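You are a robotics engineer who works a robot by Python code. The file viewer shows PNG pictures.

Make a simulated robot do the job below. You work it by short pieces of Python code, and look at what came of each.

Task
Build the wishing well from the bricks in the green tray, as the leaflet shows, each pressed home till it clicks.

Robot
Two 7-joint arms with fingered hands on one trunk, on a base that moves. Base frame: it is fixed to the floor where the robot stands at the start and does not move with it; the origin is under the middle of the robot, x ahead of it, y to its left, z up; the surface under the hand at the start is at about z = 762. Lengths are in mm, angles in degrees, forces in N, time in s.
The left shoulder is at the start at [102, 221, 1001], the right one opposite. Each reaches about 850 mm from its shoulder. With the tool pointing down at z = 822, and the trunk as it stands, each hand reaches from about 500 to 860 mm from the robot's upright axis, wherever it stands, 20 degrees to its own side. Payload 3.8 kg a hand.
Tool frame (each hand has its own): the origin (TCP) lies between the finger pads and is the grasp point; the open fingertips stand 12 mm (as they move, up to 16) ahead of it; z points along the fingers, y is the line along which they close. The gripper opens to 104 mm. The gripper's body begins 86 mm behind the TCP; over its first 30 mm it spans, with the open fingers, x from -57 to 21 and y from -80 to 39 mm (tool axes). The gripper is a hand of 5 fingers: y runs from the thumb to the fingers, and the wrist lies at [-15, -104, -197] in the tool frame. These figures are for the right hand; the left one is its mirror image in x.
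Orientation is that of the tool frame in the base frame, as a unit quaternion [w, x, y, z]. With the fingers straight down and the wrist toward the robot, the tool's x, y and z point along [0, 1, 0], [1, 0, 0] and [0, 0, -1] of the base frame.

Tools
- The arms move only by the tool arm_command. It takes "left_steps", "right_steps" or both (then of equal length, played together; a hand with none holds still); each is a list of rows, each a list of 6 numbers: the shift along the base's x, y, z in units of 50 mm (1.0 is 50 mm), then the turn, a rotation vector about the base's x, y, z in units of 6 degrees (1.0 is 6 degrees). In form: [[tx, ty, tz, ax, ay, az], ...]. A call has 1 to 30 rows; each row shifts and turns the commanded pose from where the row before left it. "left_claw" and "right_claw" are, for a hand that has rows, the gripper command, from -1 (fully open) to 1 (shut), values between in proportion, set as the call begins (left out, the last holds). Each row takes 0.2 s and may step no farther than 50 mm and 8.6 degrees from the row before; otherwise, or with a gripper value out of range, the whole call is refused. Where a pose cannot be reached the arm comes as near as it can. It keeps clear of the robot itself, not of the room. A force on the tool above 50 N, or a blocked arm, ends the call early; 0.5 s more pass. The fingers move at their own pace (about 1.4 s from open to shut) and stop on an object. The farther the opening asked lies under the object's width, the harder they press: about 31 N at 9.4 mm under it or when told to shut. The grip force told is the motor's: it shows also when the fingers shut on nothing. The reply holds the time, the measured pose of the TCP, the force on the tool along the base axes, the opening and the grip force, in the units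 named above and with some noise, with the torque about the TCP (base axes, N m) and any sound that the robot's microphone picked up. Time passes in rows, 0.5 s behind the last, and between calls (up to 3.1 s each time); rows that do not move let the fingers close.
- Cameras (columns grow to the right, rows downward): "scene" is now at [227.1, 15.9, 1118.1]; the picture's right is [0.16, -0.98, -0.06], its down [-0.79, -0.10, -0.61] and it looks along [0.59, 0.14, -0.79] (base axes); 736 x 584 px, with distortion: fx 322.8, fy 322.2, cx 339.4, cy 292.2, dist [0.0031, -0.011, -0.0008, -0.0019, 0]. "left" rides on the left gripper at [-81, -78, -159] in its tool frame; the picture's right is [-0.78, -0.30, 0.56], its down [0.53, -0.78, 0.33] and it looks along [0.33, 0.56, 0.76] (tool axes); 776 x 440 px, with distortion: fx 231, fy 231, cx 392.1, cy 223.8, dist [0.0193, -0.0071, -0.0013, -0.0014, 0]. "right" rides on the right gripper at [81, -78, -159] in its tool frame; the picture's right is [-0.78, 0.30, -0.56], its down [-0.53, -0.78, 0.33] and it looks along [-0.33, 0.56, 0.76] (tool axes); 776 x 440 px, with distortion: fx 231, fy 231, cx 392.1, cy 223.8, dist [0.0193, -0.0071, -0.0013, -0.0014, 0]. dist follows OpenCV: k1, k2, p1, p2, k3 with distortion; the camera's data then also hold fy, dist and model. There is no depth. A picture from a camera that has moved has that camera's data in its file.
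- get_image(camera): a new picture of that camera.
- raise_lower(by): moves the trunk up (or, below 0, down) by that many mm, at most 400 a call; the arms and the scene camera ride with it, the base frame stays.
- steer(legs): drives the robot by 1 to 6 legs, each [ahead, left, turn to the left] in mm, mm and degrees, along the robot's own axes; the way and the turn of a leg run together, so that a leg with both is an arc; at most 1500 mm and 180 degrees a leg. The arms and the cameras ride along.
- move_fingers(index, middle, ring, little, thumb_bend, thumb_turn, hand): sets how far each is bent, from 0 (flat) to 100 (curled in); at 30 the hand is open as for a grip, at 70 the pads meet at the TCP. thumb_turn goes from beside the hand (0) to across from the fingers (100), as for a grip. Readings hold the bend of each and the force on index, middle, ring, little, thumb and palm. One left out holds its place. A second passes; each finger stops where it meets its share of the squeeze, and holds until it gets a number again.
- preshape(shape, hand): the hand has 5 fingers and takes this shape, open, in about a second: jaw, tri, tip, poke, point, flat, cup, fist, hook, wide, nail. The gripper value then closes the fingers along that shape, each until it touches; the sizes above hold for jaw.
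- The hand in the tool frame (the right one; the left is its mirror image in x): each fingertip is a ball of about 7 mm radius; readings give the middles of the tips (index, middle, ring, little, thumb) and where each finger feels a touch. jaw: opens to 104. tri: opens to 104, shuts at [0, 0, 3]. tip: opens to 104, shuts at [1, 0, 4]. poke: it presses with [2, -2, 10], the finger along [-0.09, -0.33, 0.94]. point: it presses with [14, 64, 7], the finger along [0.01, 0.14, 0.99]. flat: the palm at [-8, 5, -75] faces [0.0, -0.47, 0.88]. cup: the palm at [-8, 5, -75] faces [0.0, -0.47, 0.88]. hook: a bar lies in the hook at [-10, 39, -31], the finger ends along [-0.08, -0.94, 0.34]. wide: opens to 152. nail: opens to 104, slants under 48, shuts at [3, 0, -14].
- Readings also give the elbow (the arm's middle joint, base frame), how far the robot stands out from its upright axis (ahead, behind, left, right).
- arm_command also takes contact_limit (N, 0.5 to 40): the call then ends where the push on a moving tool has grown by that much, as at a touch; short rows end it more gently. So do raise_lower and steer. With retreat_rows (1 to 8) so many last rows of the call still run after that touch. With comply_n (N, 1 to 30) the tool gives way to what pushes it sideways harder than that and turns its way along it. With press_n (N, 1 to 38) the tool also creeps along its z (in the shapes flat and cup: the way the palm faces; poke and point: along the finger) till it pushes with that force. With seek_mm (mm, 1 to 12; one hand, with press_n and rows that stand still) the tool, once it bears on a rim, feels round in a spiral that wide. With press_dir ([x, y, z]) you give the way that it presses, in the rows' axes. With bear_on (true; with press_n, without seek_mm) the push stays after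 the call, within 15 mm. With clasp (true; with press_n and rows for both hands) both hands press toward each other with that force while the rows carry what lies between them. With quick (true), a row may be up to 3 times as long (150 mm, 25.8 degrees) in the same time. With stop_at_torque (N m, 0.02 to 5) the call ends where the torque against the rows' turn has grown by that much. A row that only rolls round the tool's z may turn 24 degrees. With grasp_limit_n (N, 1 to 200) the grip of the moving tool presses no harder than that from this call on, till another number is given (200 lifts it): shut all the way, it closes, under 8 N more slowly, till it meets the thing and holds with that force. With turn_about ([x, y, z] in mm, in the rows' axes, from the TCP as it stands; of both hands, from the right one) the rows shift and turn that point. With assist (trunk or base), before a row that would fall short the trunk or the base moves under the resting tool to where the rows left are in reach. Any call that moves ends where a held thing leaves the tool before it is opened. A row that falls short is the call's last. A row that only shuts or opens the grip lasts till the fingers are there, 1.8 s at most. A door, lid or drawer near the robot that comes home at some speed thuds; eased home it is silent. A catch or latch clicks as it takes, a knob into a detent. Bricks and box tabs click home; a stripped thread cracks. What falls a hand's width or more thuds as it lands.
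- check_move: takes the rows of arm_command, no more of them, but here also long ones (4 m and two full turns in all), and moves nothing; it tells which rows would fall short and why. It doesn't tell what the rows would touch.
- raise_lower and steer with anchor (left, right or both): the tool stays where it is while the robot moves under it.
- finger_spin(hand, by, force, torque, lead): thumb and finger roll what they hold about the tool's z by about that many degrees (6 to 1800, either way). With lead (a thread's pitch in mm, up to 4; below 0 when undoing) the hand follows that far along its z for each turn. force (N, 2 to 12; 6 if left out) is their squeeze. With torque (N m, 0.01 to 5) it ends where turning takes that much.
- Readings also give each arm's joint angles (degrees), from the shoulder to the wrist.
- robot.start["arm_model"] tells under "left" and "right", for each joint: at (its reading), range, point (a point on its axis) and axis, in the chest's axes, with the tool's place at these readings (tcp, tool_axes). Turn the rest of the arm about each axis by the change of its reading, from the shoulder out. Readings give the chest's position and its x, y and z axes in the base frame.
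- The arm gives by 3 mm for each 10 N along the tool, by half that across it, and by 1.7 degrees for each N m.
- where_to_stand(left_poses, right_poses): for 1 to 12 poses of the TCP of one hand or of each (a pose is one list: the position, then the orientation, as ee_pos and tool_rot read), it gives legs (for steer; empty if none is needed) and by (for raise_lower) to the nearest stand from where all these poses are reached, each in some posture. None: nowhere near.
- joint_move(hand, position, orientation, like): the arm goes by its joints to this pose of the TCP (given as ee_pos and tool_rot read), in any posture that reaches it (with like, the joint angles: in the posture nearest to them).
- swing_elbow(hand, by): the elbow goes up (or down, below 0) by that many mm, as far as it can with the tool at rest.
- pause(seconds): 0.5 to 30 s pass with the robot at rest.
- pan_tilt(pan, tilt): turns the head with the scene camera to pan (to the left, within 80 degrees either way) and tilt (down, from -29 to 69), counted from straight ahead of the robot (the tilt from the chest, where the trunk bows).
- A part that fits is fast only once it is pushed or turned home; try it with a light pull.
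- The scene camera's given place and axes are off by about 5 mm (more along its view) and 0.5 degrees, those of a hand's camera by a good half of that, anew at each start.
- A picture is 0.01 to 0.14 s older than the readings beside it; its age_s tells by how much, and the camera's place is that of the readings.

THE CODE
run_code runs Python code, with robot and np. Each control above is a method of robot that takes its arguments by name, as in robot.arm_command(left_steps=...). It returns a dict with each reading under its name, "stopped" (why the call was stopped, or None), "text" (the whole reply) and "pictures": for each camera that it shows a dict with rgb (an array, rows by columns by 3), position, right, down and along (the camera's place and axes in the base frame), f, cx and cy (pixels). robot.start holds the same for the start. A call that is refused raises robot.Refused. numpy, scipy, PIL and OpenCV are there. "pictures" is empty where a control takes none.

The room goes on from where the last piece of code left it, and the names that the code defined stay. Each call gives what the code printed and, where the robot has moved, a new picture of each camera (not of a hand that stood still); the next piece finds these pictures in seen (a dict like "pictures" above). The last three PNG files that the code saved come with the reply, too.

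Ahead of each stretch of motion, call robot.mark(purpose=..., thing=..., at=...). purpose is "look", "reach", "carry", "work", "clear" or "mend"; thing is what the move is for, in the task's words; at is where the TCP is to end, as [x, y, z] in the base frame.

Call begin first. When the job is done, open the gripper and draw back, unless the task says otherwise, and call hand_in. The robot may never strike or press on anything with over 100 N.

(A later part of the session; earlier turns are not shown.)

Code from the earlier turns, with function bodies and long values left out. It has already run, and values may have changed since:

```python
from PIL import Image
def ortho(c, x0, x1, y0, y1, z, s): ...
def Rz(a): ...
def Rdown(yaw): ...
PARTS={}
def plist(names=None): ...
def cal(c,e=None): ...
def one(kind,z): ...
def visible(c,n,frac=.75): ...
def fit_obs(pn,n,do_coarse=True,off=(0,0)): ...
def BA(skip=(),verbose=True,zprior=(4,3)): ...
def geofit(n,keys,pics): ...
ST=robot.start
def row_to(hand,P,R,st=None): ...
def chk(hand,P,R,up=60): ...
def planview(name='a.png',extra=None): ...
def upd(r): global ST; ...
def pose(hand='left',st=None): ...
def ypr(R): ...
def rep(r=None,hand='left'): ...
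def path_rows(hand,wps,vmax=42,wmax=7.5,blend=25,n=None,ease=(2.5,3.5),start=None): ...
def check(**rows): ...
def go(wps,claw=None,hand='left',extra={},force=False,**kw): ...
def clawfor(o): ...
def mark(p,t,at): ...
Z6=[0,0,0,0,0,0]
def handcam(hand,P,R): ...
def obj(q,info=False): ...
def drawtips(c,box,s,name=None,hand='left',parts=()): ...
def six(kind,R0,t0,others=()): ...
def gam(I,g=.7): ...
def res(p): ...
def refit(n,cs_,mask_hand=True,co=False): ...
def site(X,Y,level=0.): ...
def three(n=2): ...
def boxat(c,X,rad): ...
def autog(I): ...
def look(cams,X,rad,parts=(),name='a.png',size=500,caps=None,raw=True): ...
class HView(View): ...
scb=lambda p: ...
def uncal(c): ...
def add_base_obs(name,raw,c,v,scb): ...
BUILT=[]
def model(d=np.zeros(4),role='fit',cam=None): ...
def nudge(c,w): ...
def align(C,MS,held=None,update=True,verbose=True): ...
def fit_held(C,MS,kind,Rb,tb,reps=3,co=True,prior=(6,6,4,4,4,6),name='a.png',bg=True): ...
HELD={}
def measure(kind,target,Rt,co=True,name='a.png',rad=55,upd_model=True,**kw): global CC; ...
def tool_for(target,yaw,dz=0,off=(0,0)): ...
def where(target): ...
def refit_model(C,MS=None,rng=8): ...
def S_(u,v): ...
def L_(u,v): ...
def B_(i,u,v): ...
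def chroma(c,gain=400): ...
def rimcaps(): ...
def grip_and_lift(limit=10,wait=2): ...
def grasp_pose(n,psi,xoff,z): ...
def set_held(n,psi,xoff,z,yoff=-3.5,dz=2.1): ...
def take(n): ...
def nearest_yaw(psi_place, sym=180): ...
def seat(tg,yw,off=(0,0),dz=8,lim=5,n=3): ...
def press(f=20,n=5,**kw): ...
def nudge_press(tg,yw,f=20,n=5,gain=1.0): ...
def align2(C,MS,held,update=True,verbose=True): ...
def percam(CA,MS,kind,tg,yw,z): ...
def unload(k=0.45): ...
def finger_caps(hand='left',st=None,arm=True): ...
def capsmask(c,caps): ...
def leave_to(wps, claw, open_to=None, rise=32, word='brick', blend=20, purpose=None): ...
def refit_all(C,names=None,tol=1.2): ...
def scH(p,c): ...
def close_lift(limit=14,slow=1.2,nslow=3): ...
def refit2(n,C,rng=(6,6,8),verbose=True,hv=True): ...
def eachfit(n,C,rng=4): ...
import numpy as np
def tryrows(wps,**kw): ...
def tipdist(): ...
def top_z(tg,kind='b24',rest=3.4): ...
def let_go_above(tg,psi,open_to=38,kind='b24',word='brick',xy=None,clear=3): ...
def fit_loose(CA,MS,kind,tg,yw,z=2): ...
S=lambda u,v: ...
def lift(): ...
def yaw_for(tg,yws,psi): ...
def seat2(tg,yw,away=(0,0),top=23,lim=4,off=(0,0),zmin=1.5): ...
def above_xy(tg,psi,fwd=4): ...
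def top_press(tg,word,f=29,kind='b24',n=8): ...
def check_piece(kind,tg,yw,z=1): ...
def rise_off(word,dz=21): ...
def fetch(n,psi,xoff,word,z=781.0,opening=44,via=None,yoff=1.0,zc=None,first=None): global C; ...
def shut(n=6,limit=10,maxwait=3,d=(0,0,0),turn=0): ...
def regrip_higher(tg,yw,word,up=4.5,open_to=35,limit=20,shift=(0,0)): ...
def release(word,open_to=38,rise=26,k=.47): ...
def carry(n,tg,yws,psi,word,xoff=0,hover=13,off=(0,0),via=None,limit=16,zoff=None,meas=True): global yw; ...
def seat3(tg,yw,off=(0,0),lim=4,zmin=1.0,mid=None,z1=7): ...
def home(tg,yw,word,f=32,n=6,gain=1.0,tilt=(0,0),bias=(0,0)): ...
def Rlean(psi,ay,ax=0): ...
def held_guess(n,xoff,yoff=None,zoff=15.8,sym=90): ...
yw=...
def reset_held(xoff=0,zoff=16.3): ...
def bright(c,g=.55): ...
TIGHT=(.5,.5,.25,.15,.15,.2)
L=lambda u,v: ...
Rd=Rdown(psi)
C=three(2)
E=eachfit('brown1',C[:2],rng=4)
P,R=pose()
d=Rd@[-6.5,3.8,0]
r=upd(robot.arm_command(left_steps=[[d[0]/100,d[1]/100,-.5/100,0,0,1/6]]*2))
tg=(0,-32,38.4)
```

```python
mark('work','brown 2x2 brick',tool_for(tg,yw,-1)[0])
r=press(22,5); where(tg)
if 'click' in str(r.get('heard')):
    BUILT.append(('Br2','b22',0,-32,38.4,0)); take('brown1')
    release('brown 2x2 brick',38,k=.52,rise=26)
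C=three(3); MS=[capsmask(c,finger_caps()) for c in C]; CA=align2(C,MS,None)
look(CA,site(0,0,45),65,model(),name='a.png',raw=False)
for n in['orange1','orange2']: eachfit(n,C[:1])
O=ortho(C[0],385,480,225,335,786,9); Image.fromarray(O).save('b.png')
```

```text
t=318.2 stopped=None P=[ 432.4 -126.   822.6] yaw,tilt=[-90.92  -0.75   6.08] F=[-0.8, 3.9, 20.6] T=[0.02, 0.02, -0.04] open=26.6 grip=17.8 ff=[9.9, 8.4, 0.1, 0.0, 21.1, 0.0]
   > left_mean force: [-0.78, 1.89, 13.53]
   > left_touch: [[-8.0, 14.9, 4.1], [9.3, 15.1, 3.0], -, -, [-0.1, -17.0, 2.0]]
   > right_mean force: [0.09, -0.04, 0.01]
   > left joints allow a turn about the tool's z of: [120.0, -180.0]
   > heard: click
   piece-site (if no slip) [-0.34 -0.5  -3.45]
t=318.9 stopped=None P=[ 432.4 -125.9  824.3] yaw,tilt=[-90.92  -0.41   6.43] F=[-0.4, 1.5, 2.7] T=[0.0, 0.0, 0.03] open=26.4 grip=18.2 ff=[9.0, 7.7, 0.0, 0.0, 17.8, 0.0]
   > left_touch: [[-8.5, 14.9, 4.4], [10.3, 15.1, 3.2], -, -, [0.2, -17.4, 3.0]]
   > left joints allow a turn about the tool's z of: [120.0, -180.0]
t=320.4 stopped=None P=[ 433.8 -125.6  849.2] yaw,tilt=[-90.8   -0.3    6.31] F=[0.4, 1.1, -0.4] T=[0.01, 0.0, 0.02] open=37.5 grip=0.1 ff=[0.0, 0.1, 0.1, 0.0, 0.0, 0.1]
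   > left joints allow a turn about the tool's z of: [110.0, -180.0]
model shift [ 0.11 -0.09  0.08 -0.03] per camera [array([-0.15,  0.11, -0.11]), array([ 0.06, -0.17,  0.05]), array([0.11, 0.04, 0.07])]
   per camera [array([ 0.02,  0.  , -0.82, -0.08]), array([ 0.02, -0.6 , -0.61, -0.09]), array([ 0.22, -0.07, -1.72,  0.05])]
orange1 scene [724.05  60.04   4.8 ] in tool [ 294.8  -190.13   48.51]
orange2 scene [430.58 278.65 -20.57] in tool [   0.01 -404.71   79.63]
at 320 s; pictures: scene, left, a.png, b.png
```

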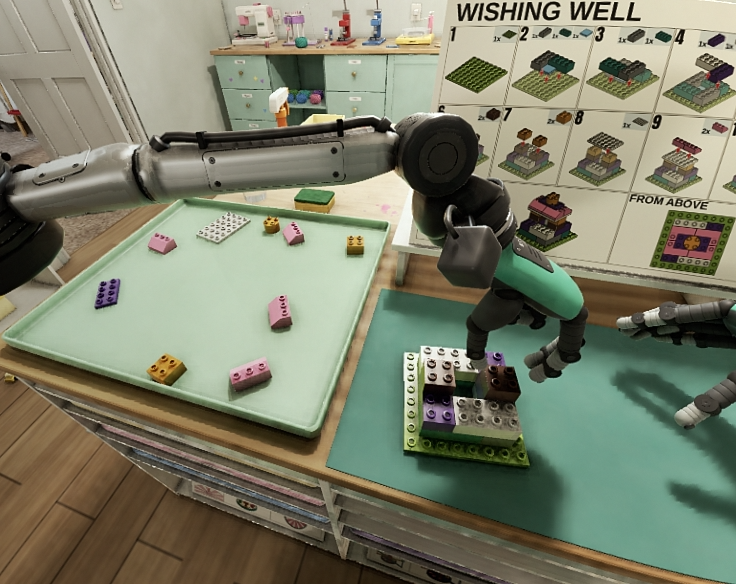

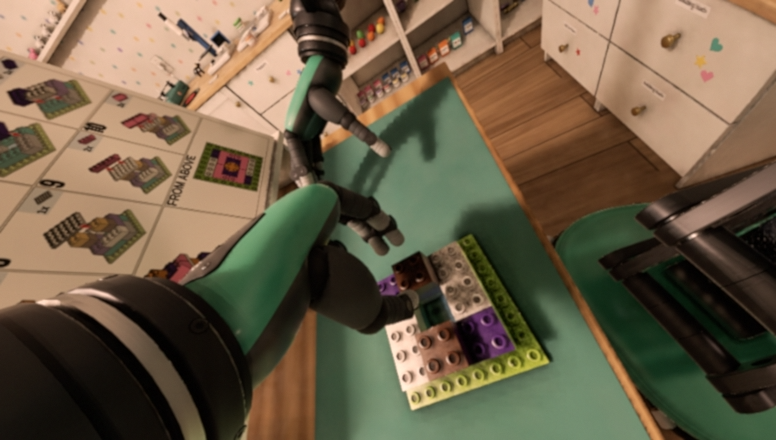

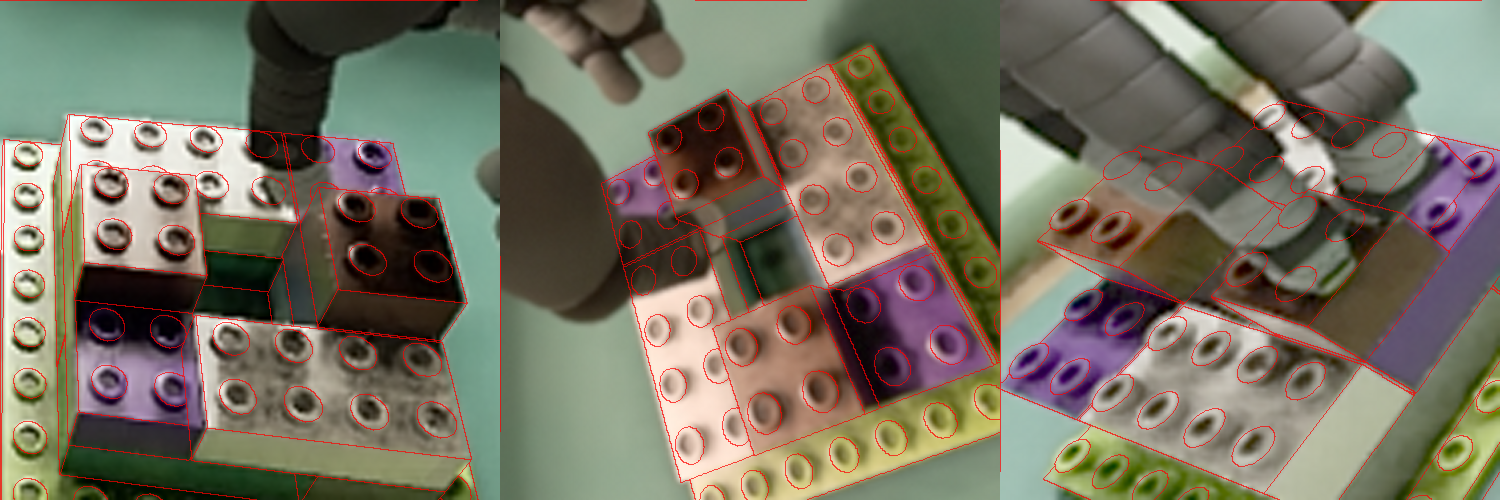

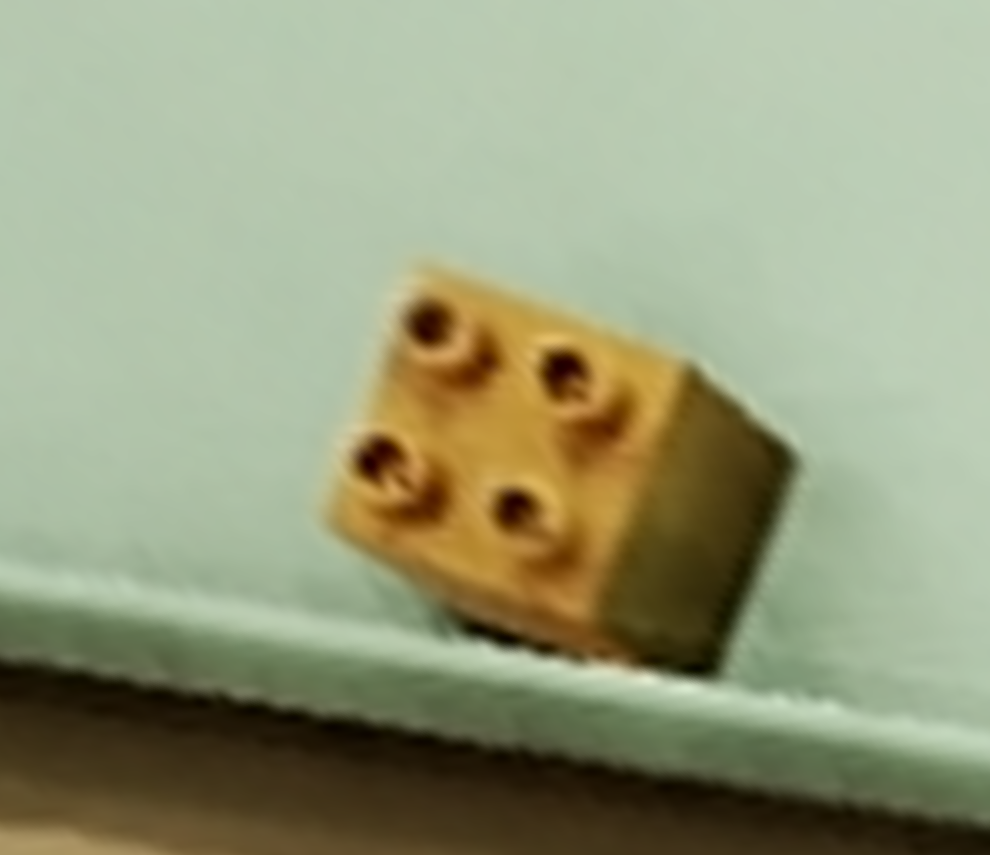

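```python
PARTS['orange2']['p'][[0,1,3]]=[430.7,278.6,-20.6]; PARTS['orange1']['p'][[0,1,3]]=[724.1,60.1,5.0]
E=fetch('orange2',-107,-2.5,'orange 2x2 brick',z=781,yoff=0,opening=41,zc=866,via=[(np.array([436,60,860.]),Rdown(-98))])
```

```text
t=323.6 stopped=None P=[433.  278.7 780.5] yaw,tilt=[-107.02    0.16    0.32] F=[0.4, -0.2, 1.3] T=[-0.01, 0.0, -0.02] open=40.3 grip=0.1 ff=[0.0, 0.0, 0.1, 0.0, 0.0, 0.1]
   > left joints allow a turn about the tool's z of: [120.0, -90.0]
orange2 scene [430.67 278.57 -21.63] in tool [-2.11  0.82 13.2 ]
orange2 left [427.26 274.07 -21.01] in tool [-4.05  6.12 13.2 ]
at 324 s; pictures: scene, left, a.png
```

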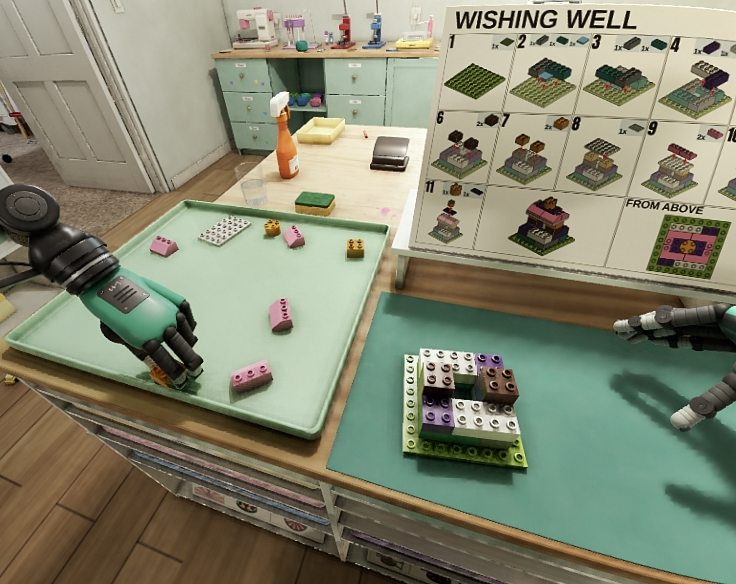

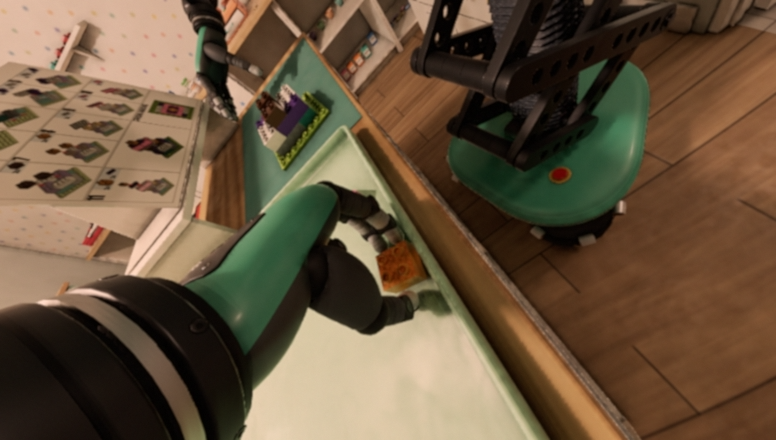

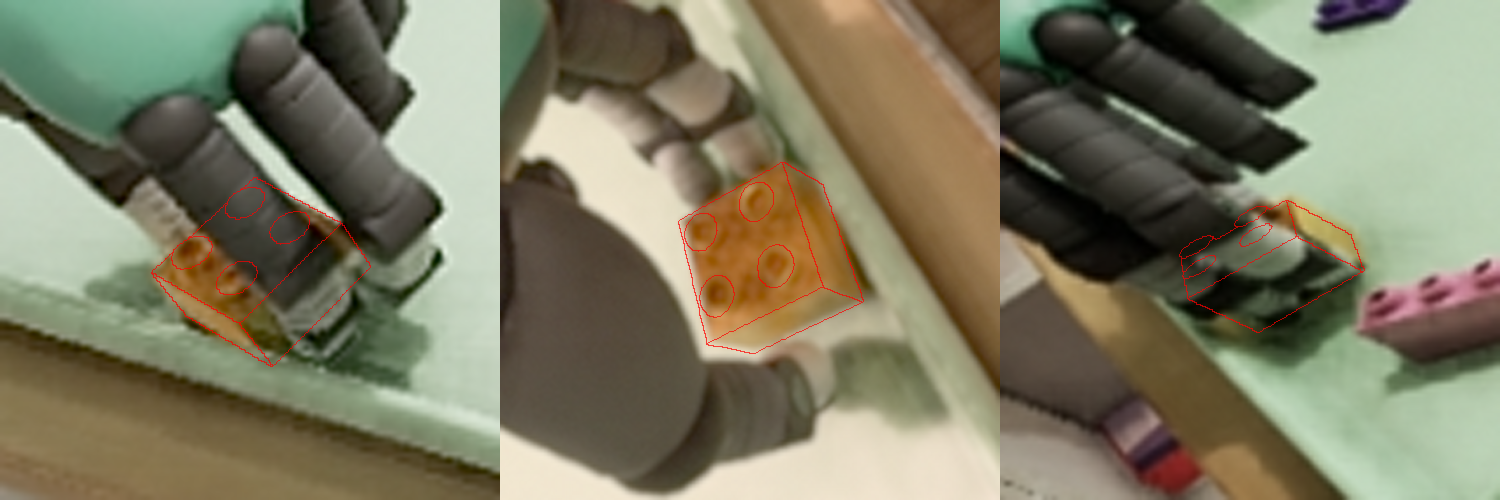

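```python
tg=(0,32,57.6); P,R=pose(); d=R@[-1,.5,0]+[0,0,3.0]
if shut(d=d,turn=-2.5,n=7):
    carry('orange2',tg,(0,90,180,-90),-90,'orange 2x2 brick',xoff=-1.1,limit=18,hover=13,meas=False)
    measure('b22',tg,yw,co=False,prior=TIGHT,rad=40)
```

```text
t=325.1 stopped=None P=[430.5 277.7 782.1] yaw,tilt=[-109.7     0.15    0.21] F=[-0.8, 0.2, 0.3] T=[-0.03, 0.0, 0.0] open=26.4 grip=10.0 ff=[5.3, 4.1, 0.0, 0.0, 9.6, 0.1]
   > left_mean force: [-0.11, 0.12, 0.21]
   > left_touch: [[-7.8, 15.4, 4.3], [8.3, 15.0, 3.5], -, -, [0.6, -15.7, 3.4]]
   > right_mean force: [-0.07, -0.21, 0.0]
   > left joints allow a turn about the tool's z of: [120.0, -90.0]
tipdist 41.55 [ 20.   20.5 -21.3]
t=326.3 stopped=None P=[430.5 278.3 811.1] yaw,tilt=[-109.7     0.13    0.09] F=[-0.6, -0.7, -0.1] T=[-0.01, -0.01, 0.02] open=26.4 grip=10.4 ff=[5.4, 4.1, 0.0, 0.0, 9.4, 0.0]
   > left_touch: [[-7.4, 15.3, 4.0], [8.6, 14.5, 4.5], -, -, [-0.3, -16.1, 3.2]]
   > left joints allow a turn about the tool's z of: [120.0, -90.0]
tipdist 41.55
t=329.0 stopped=None P=[434.2 -59.7 853.3] yaw,tilt=[-91.03   0.23   0.57] F=[0.1, -0.3, -0.4] T=[-0.03, -0.02, 0.01] open=24.7 grip=17.7 ff=[10.1, 8.4, 0.0, 0.1, 18.4, 0.1]
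   > left_touch: [[-9.3, 14.2, 3.6], [8.2, 15.7, 3.5], -, -, [-0.2, -16.8, 3.3]]
   > left joints allow a turn about the tool's z of: [160.0, -190.0]
model shift [-0.05  0.12  0.07  0.07] per camera [array([-0.15, -0.05, -0.07]), array([-0.11, -0.02, -0.02]), array([ 0.16, -0.01,  0.03])]
fit [-0.84 -0.14 -1.1   0.57  0.03 -0.81] sd [0.06 0.06 0.09 0.13 0.12 0.12] views 3
piece - site [ 0.35  1.02 10.71] turn err [ 0.71  0.47 -0.91] in tool [-1.89 -0.64 16.41] [0.48 0.09 0.81]
at 329 s; pictures: scene, left, a.png
```

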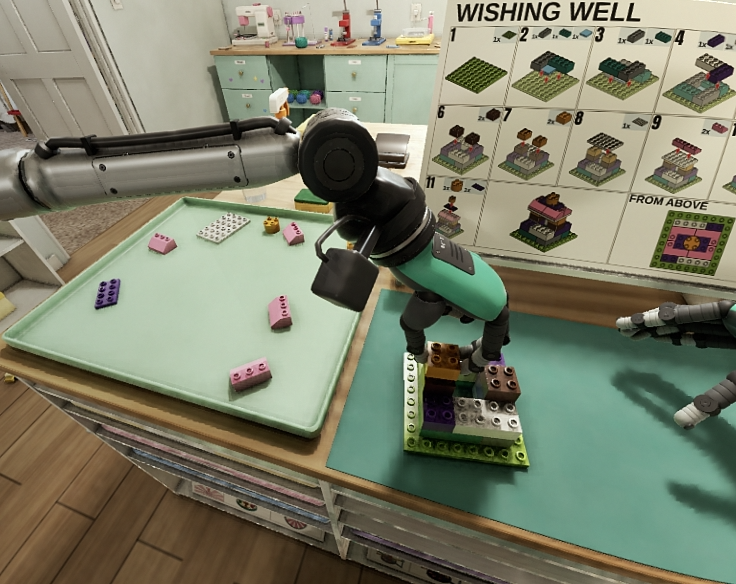

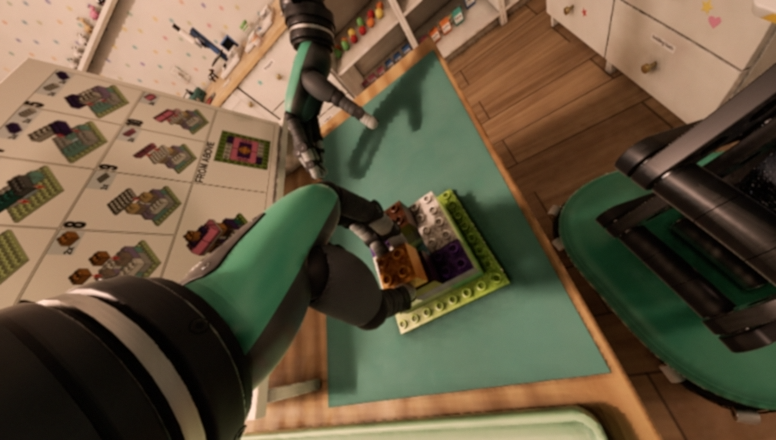

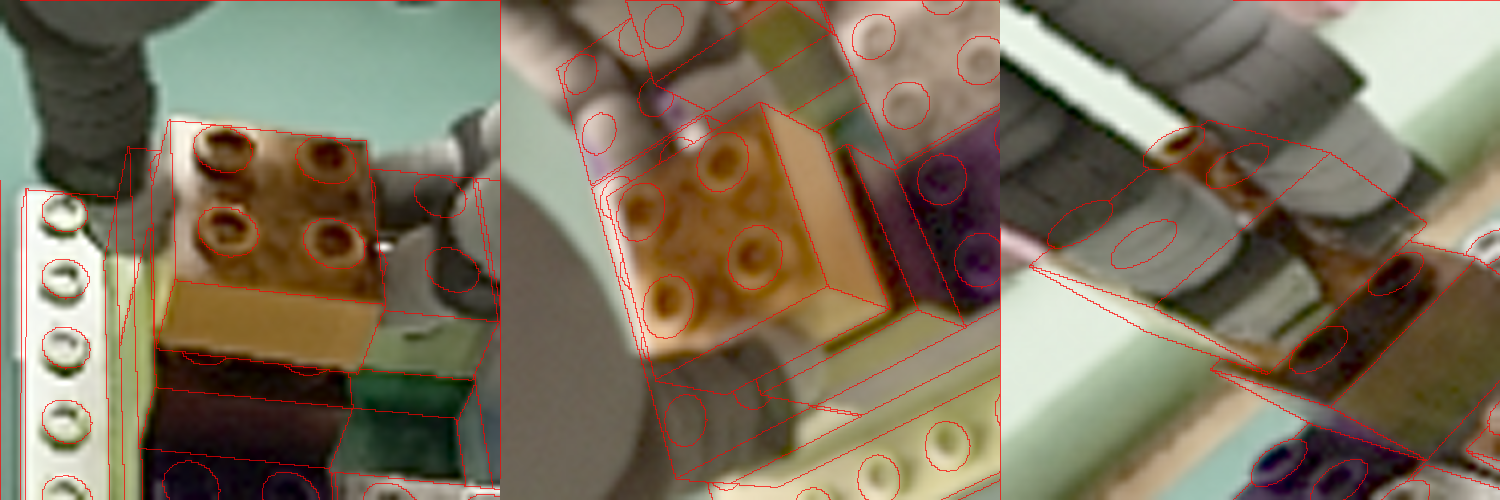

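```python
def off_now(tg):
    P,R=pose(); return Rz(PARTS['base']['p'][3]).T@(P+R@HELD['t']-site(*tg))
def seat_press(kind,tg,yw,word,f=22,prior=TIGHT,rad=40,tol=1.6,off=(0,0),zmin=-1):
    seat3(tg,yw,off=off,zmin=zmin); measure(kind,tg,yw,co=False,prior=prior,rad=rad); e=off_now(tg)
    if np.hypot(*e[:2])>tol or e[2]>5.5: print('NOT PRESSED'); return False
    if np.hypot(*e[:2])>.75: r=home(tg,yw,word,f=f,n=5,gain=.85)
    else: mark('work',word,tool_for(tg,yw,0)[0]); r=press(f,5)
    return 'click' in str(r.get('heard'))
ok=seat_press('b22',tg,yw,'orange 2x2 brick'); print(ok)
```

```text
t=330.8 stopped=stopped in row 6 (left hand): the force on the tool changed by as much as was asked; the commanded pose now lies on the row's line, as far along as the tool got P=[432.3 -60.9 846.1] yaw,tilt=[-89.89  -0.23  -0.11] F=[0.5, 0.7, 1.9] T=[0.03, 0.01, 0.03] open=24.8 grip=18.2 ff=[10.3, 8.2, 0.0, 0.1, 18.8, 0.0]
   > left_touch: [[-9.0, 14.8, 4.3], [9.1, 14.9, 3.7], -, -, [0.9, -17.1, 2.7]]
   > left joints allow a turn about the tool's z of: [160.0, -190.0]
   > stopped in row 6 (left hand): the force on the tool changed by as much as was asked; the commanded pose now lies on the row's line, as far along as the tool got
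   piece-site (if no slip) [-1.35 -0.37  3.48]
model shift [-0.01 -0.08  0.17  0.02] per camera [array([-0.19,  0.07, -0.13]), array([-0.03, -0.05,  0.02]), array([ 0.14, -0.01,  0.03])]
fit [ 2.38  0.32  0.75  0.48  0.17 -0.55] sd [0.05 0.06 0.08 0.13 0.11 0.12] views 3
piece - site [1.04 0.06 4.23] turn err [ 0.73 -0.04 -0.33] in tool [ 0.48 -0.94 15.66] [ 0.96 -0.08  1.36]
t=331.2 stopped=None P=[433.6 -61.6 845.2] yaw,tilt=[-89.89  -1.15  -0.23] F=[0.3, 0.5, 0.6] T=[-0.02, 0.0, 0.0] open=24.8 grip=17.7 ff=[10.2, 8.3, 0.1, 0.0, 18.9, 0.1]
   > left_touch: [[-9.5, 14.5, 4.2], [9.9, 15.1, 3.3], -, -, [0.3, -17.8, 3.2]]
   > left joints allow a turn about the tool's z of: [160.0, -190.0]
t=332.4 stopped=None P=[432.7 -61.5 844. ] yaw,tilt=[-90.    -1.6   -0.69] F=[0.4, 1.3, 21.9] T=[0.1, 0.05, 0.0] open=26.3 grip=18.8 ff=[11.3, 9.2, 0.0, 0.0, 22.0, 0.0]
   > left_mean force: [-0.14, 1.61, 15.82]
   > left_touch: [[-8.7, 14.3, 3.8], [9.2, 15.7, 3.6], -, -, [0.5, -17.5, 2.8]]
   > right_mean force: [-0.1, 0.05, -0.11]
   > left joints allow a turn about the tool's z of: [160.0, -190.0]
   piece-site (if no slip) [ 1.62 -0.91  2.12]
False
at 332 s; pictures: scene, left, a.png
```

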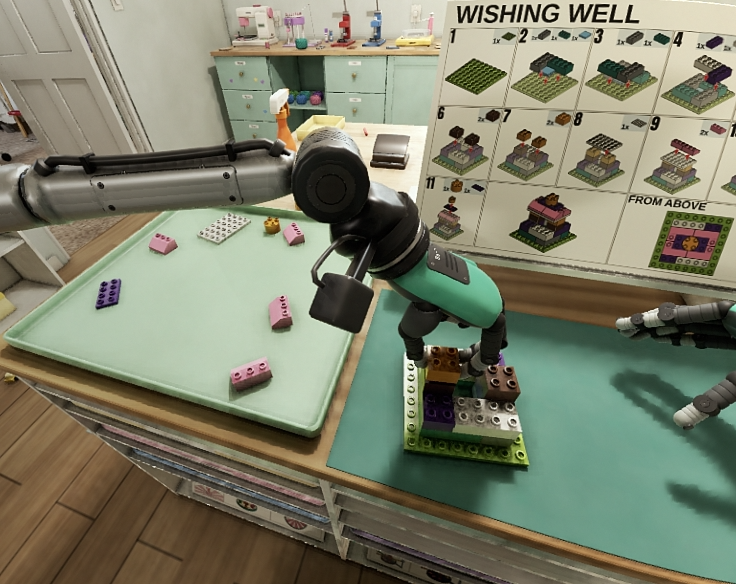

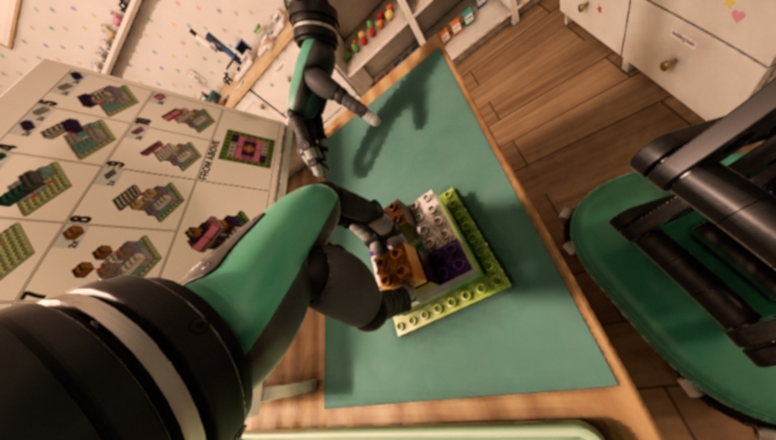

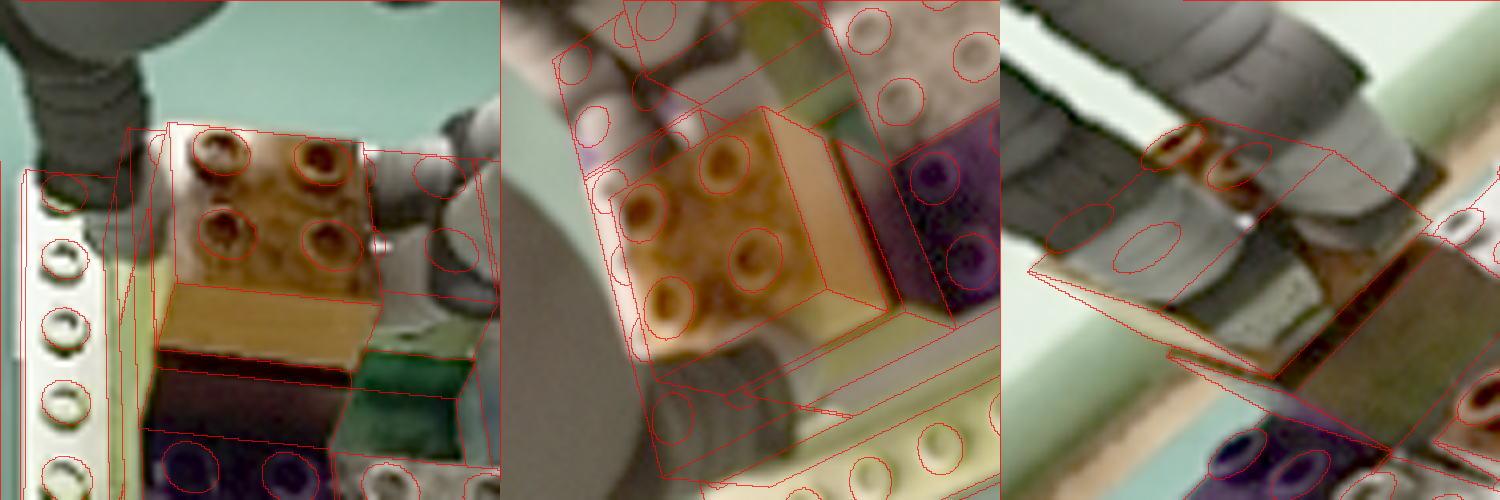

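```python
measure('b22',tg,yw,co=False,prior=(1,1,1,.15,.15,.2),rad=32)
C=three(3); MS=[capsmask(c,finger_caps()) for c in C]; P,R=pose()
CA=align2(C,MS,('b22',R@HELD['R'],P+R@HELD['t']),verbose=False); percam(CA,MS,'b22',tg,yw,3.6)
```

```text
model shift [ 0.13  0.16 -0.05  0.02] per camera [array([-0.25, -0.16, -0.1 ]), array([ 0.04,  0.13, -0.05]), array([0.14, 0.  , 0.04])]
fit [-0.63  0.96  1.63  0.39  0.32 -0.13] sd [0.04 0.07 0.08 0.12 0.11 0.11] views 3
piece - site [ 0.85 -0.12  3.76] turn err [-0.25 -0.3  -0.59] in tool [-0.13 -1.86 14.  ] [ 1.35 -0.41  1.49]
scene [ 1.12 -0.53 -1.12] [0.06 0.06 0.24]
left [ 0.77 -0.59 -0.78] [0.05 0.05 0.19]
right [ 0.66  0.43 -0.01] [0.05 0.32 0.26]
at 332 s; pictures: a.png, b.png
```

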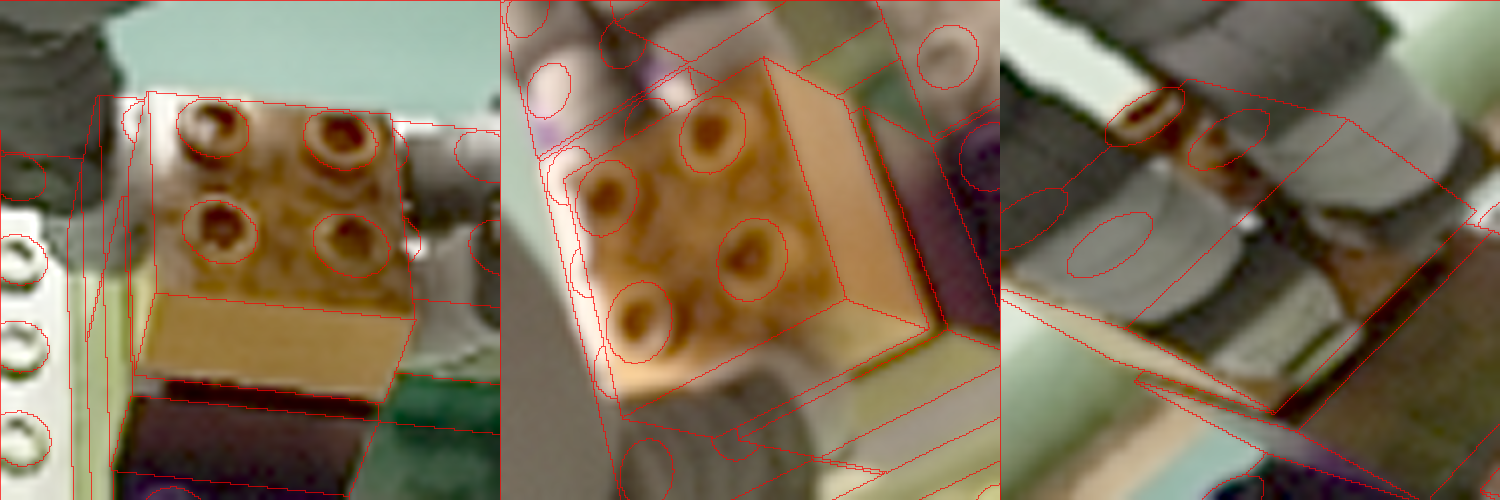

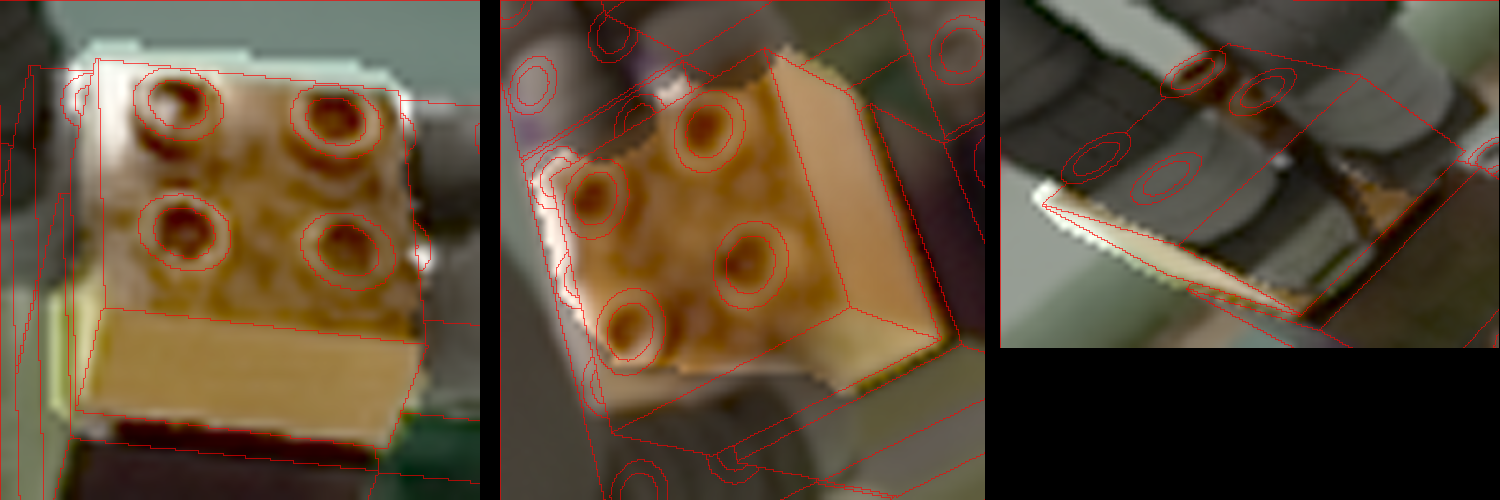

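```python
rows=[[-.6/50,.1/50,0,0,0,.1/6]]*4+[Z6]
r=upd(robot.arm_command(left_steps=rows,press_n=20,press_dir=[0,0,-1])); rep(r)
measure('b22',tg,yw,co=False,prior=(1,1,2,.15,.15,.2),rad=32)
```

```text
t=333.6 stopped=None P=[432.5 -62.7 844.3] yaw,tilt=[-89.89  -1.6   -0.57] F=[3.6, 0.8, 20.4] T=[0.1, 0.02, 0.05] open=26.4 grip=18.2 ff=[11.2, 9.5, 0.0, 0.0, 21.8, 0.0]
   > left_touch: [[-9.6, 13.8, 3.4], [8.5, 14.5, 2.8], -, -, [-0.1, -17.4, 3.1]]
   > left joints allow a turn about the tool's z of: [160.0, -170.0]
model shift [-0.05 -0.15  0.13  0.05] per camera [array([-0.23,  0.12, -0.16]), array([-0.04, -0.16,  0.06]), array([0.13, 0.01, 0.04])]
fit [-0.35  0.44  0.5   0.32  0.31 -0.54] sd [0.05 0.06 0.08 0.12 0.11 0.11] views 3
piece - site [ 0.31 -0.79  4.56] turn err [ 0.07  0.14 -1.09] in tool [-0.47 -2.28 13.48] [ 1.66 -0.74  2.03]
at 334 s; pictures: scene, a.png
```

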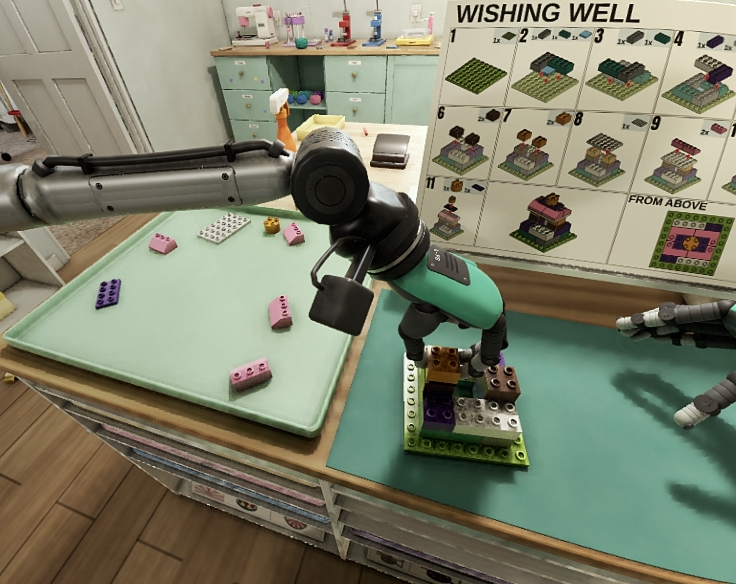

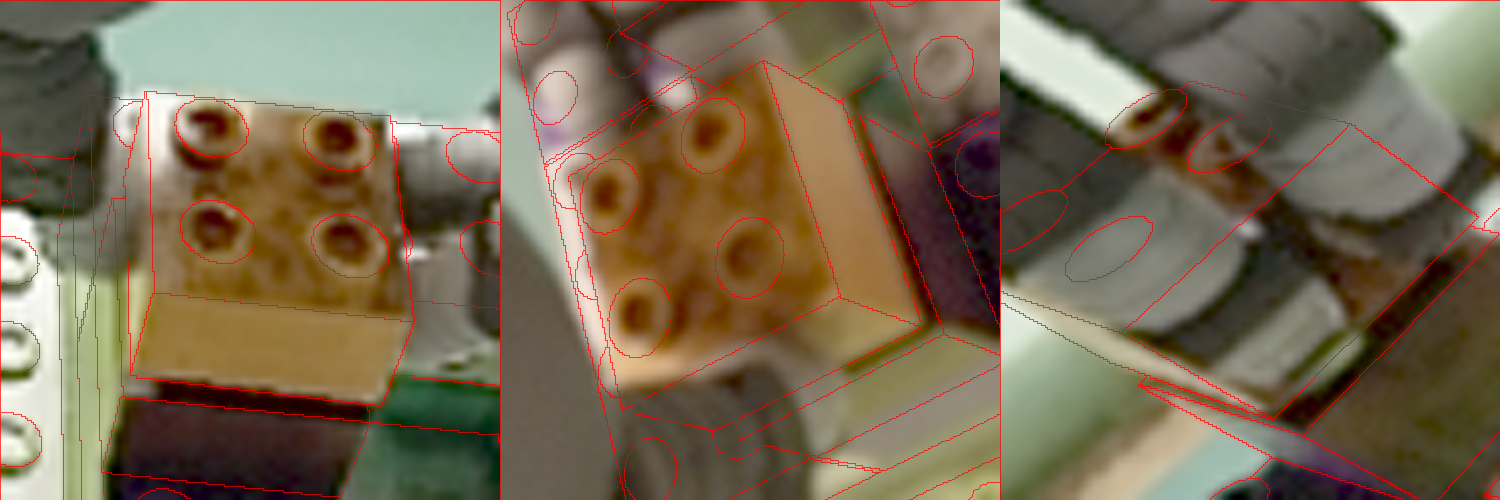

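```python
mark('mend','orange 2x2 brick',tool_for(tg,yw,4.5)[0])
r=upd(robot.arm_command(left_steps=[[.6/50,0,6/50,0,0,.3/6],[.6/50,0,5.5/50,0,0,.3/6]])); rep(r)
measure('b22',tg,yw,co=False,prior=(1,1,2,.15,.15,.2),rad=32)
C=three(3); MS=[capsmask(c,finger_caps()) for c in C]; P,R=pose()
CA=align2(C,MS,('b22',R@HELD['R'],P+R@HELD['t']),verbose=False); percam(CA,MS,'b22',tg,yw,4)
```

```text
t=334.3 stopped=None P=[430.  -62.4 844.7] yaw,tilt=[-89.31  -1.03  -0.12] F=[1.2, -0.5, -0.9] T=[0.04, 0.0, 0.03] open=26.1 grip=17.9 ff=[9.6, 7.9, 0.1, 0.0, 17.4, 0.1]
   > left_touch: [[-8.9, 14.4, 3.3], [9.4, 15.8, 3.3], -, -, [-0.2, -17.5, 3.4]]
   > left joints allow a turn about the tool's z of: [160.0, -190.0]
model shift [-0.09  0.19  0.05  0.16] per camera [array([-0.32, -0.04, -0.16]), array([-0.64, -0.19, -0.13]), array([ 0.28, -0.02,  0.04])]
fit [ 0.98  0.71 -1.57 -0.07 -0.19  0.02] sd [0.07 0.06 0.09 0.12 0.12 0.11] views 3
piece - site [-1.18  0.15  3.42] turn err [ 0.57  0.42 -0.66] in tool [ 0.51 -3.01 15.03] [ 1.6  -0.54  2.01]
scene [-1.12  0.08 -1.  ] [0.05 0.04 0.18]
left [-1.11  0.27 -0.61] [0.04 0.05 0.18]
right [-1.02 -1.95  1.19] [0.16 0.27 0.57]
at 334 s; pictures: scene, a.png, b.png
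```

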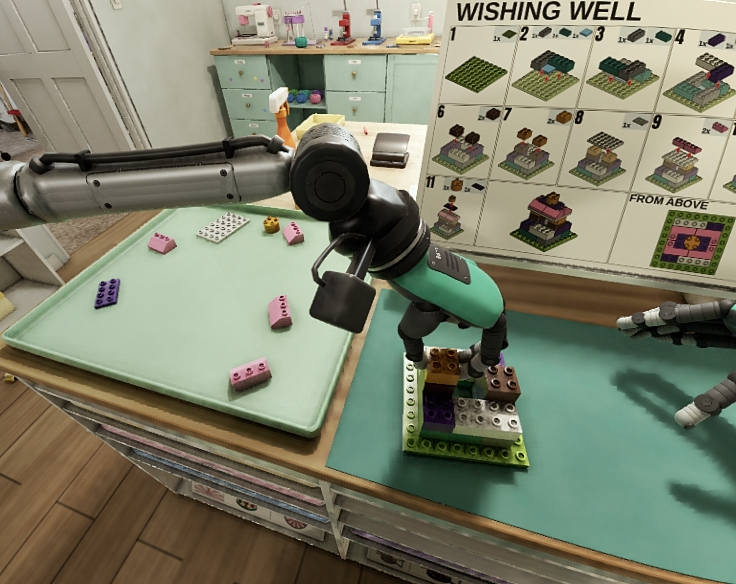

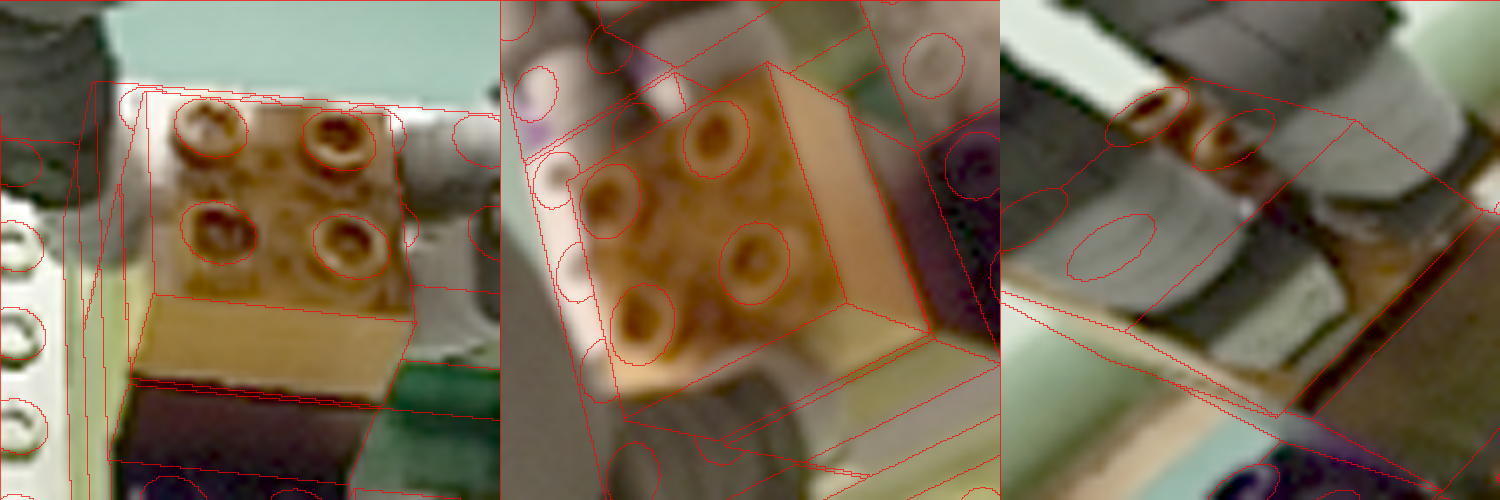

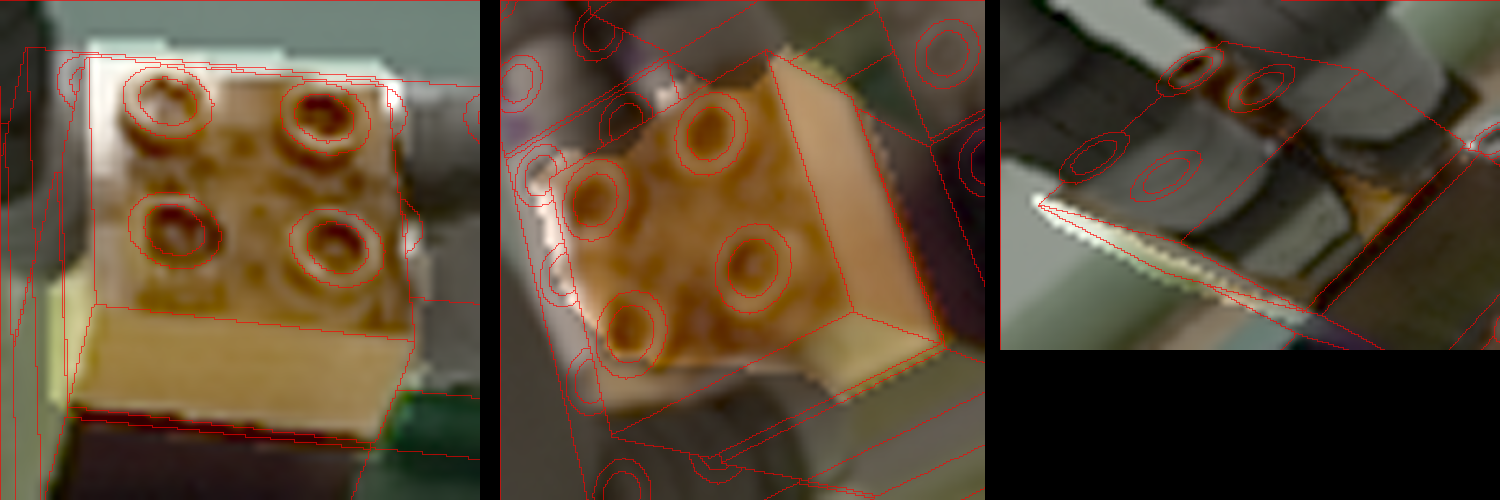

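```python
mark('work','orange 2x2 brick',tool_for(tg,yw,0)[0])
r=upd(robot.arm_command(left_steps=[[.9/50,0,0,0,0,.5/6]])); rep(r)
r=press(22,5)
measure('b22',tg,yw,co=False,prior=(1,1,2,.15,.15,.2),rad=32)
```

```text
t=334.7 stopped=None P=[431.5 -60.9 846.4] yaw,tilt=[-88.85  -1.03  -0.12] F=[-0.2, 1.0, -2.0] T=[0.02, -0.07, 0.01] open=25.4 grip=18.2 ff=[8.5, 8.6, 0.0, 0.0, 17.2, 0.0]
   > left_touch: [[-9.0, 14.4, 4.1], [8.9, 14.9, 2.6], -, -, [-0.3, -17.3, 2.9]]
   > left joints allow a turn about the tool's z of: [160.0, -190.0]
t=335.9 stopped=None P=[432.  -61.3 840.4] yaw,tilt=[-88.62  -1.6   -0.71] F=[-0.5, 2.5, 21.5] T=[0.13, 0.06, -0.02] open=26.3 grip=18.1 ff=[10.2, 9.5, 0.0, 0.0, 22.2, 0.1]
   > left_mean force: [-0.21, 1.62, 11.6]
   > left_touch: [[-8.6, 14.0, 3.0], [8.2, 15.9, 3.9], -, -, [0.8, -16.4, 3.6]]
   > right_mean force: [-0.1, 0.0, 0.01]
   > left joints allow a turn about the tool's z of: [160.0, -170.0]
   > heard: click
model shift [-0.06 -0.12 -0.79 -1.11] per camera [array([0.34, 0.13, 0.16]), array([0.39, 0.13, 0.08]), array([-0.37, -0.01, -0.09])]
fit [-1.19 -0.67  1.83  0.27  0.27 -0.62] sd [0.05 0.07 0.08 0.13 0.12 0.12] views 3
piece - site [-0.72  0.49  0.93] turn err [0.27 0.11 0.46] in tool [-0.68 -2.31 13.21] [ 1.87 -0.81  2.62]
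at 336 s; pictures: scene, left, a.png
```

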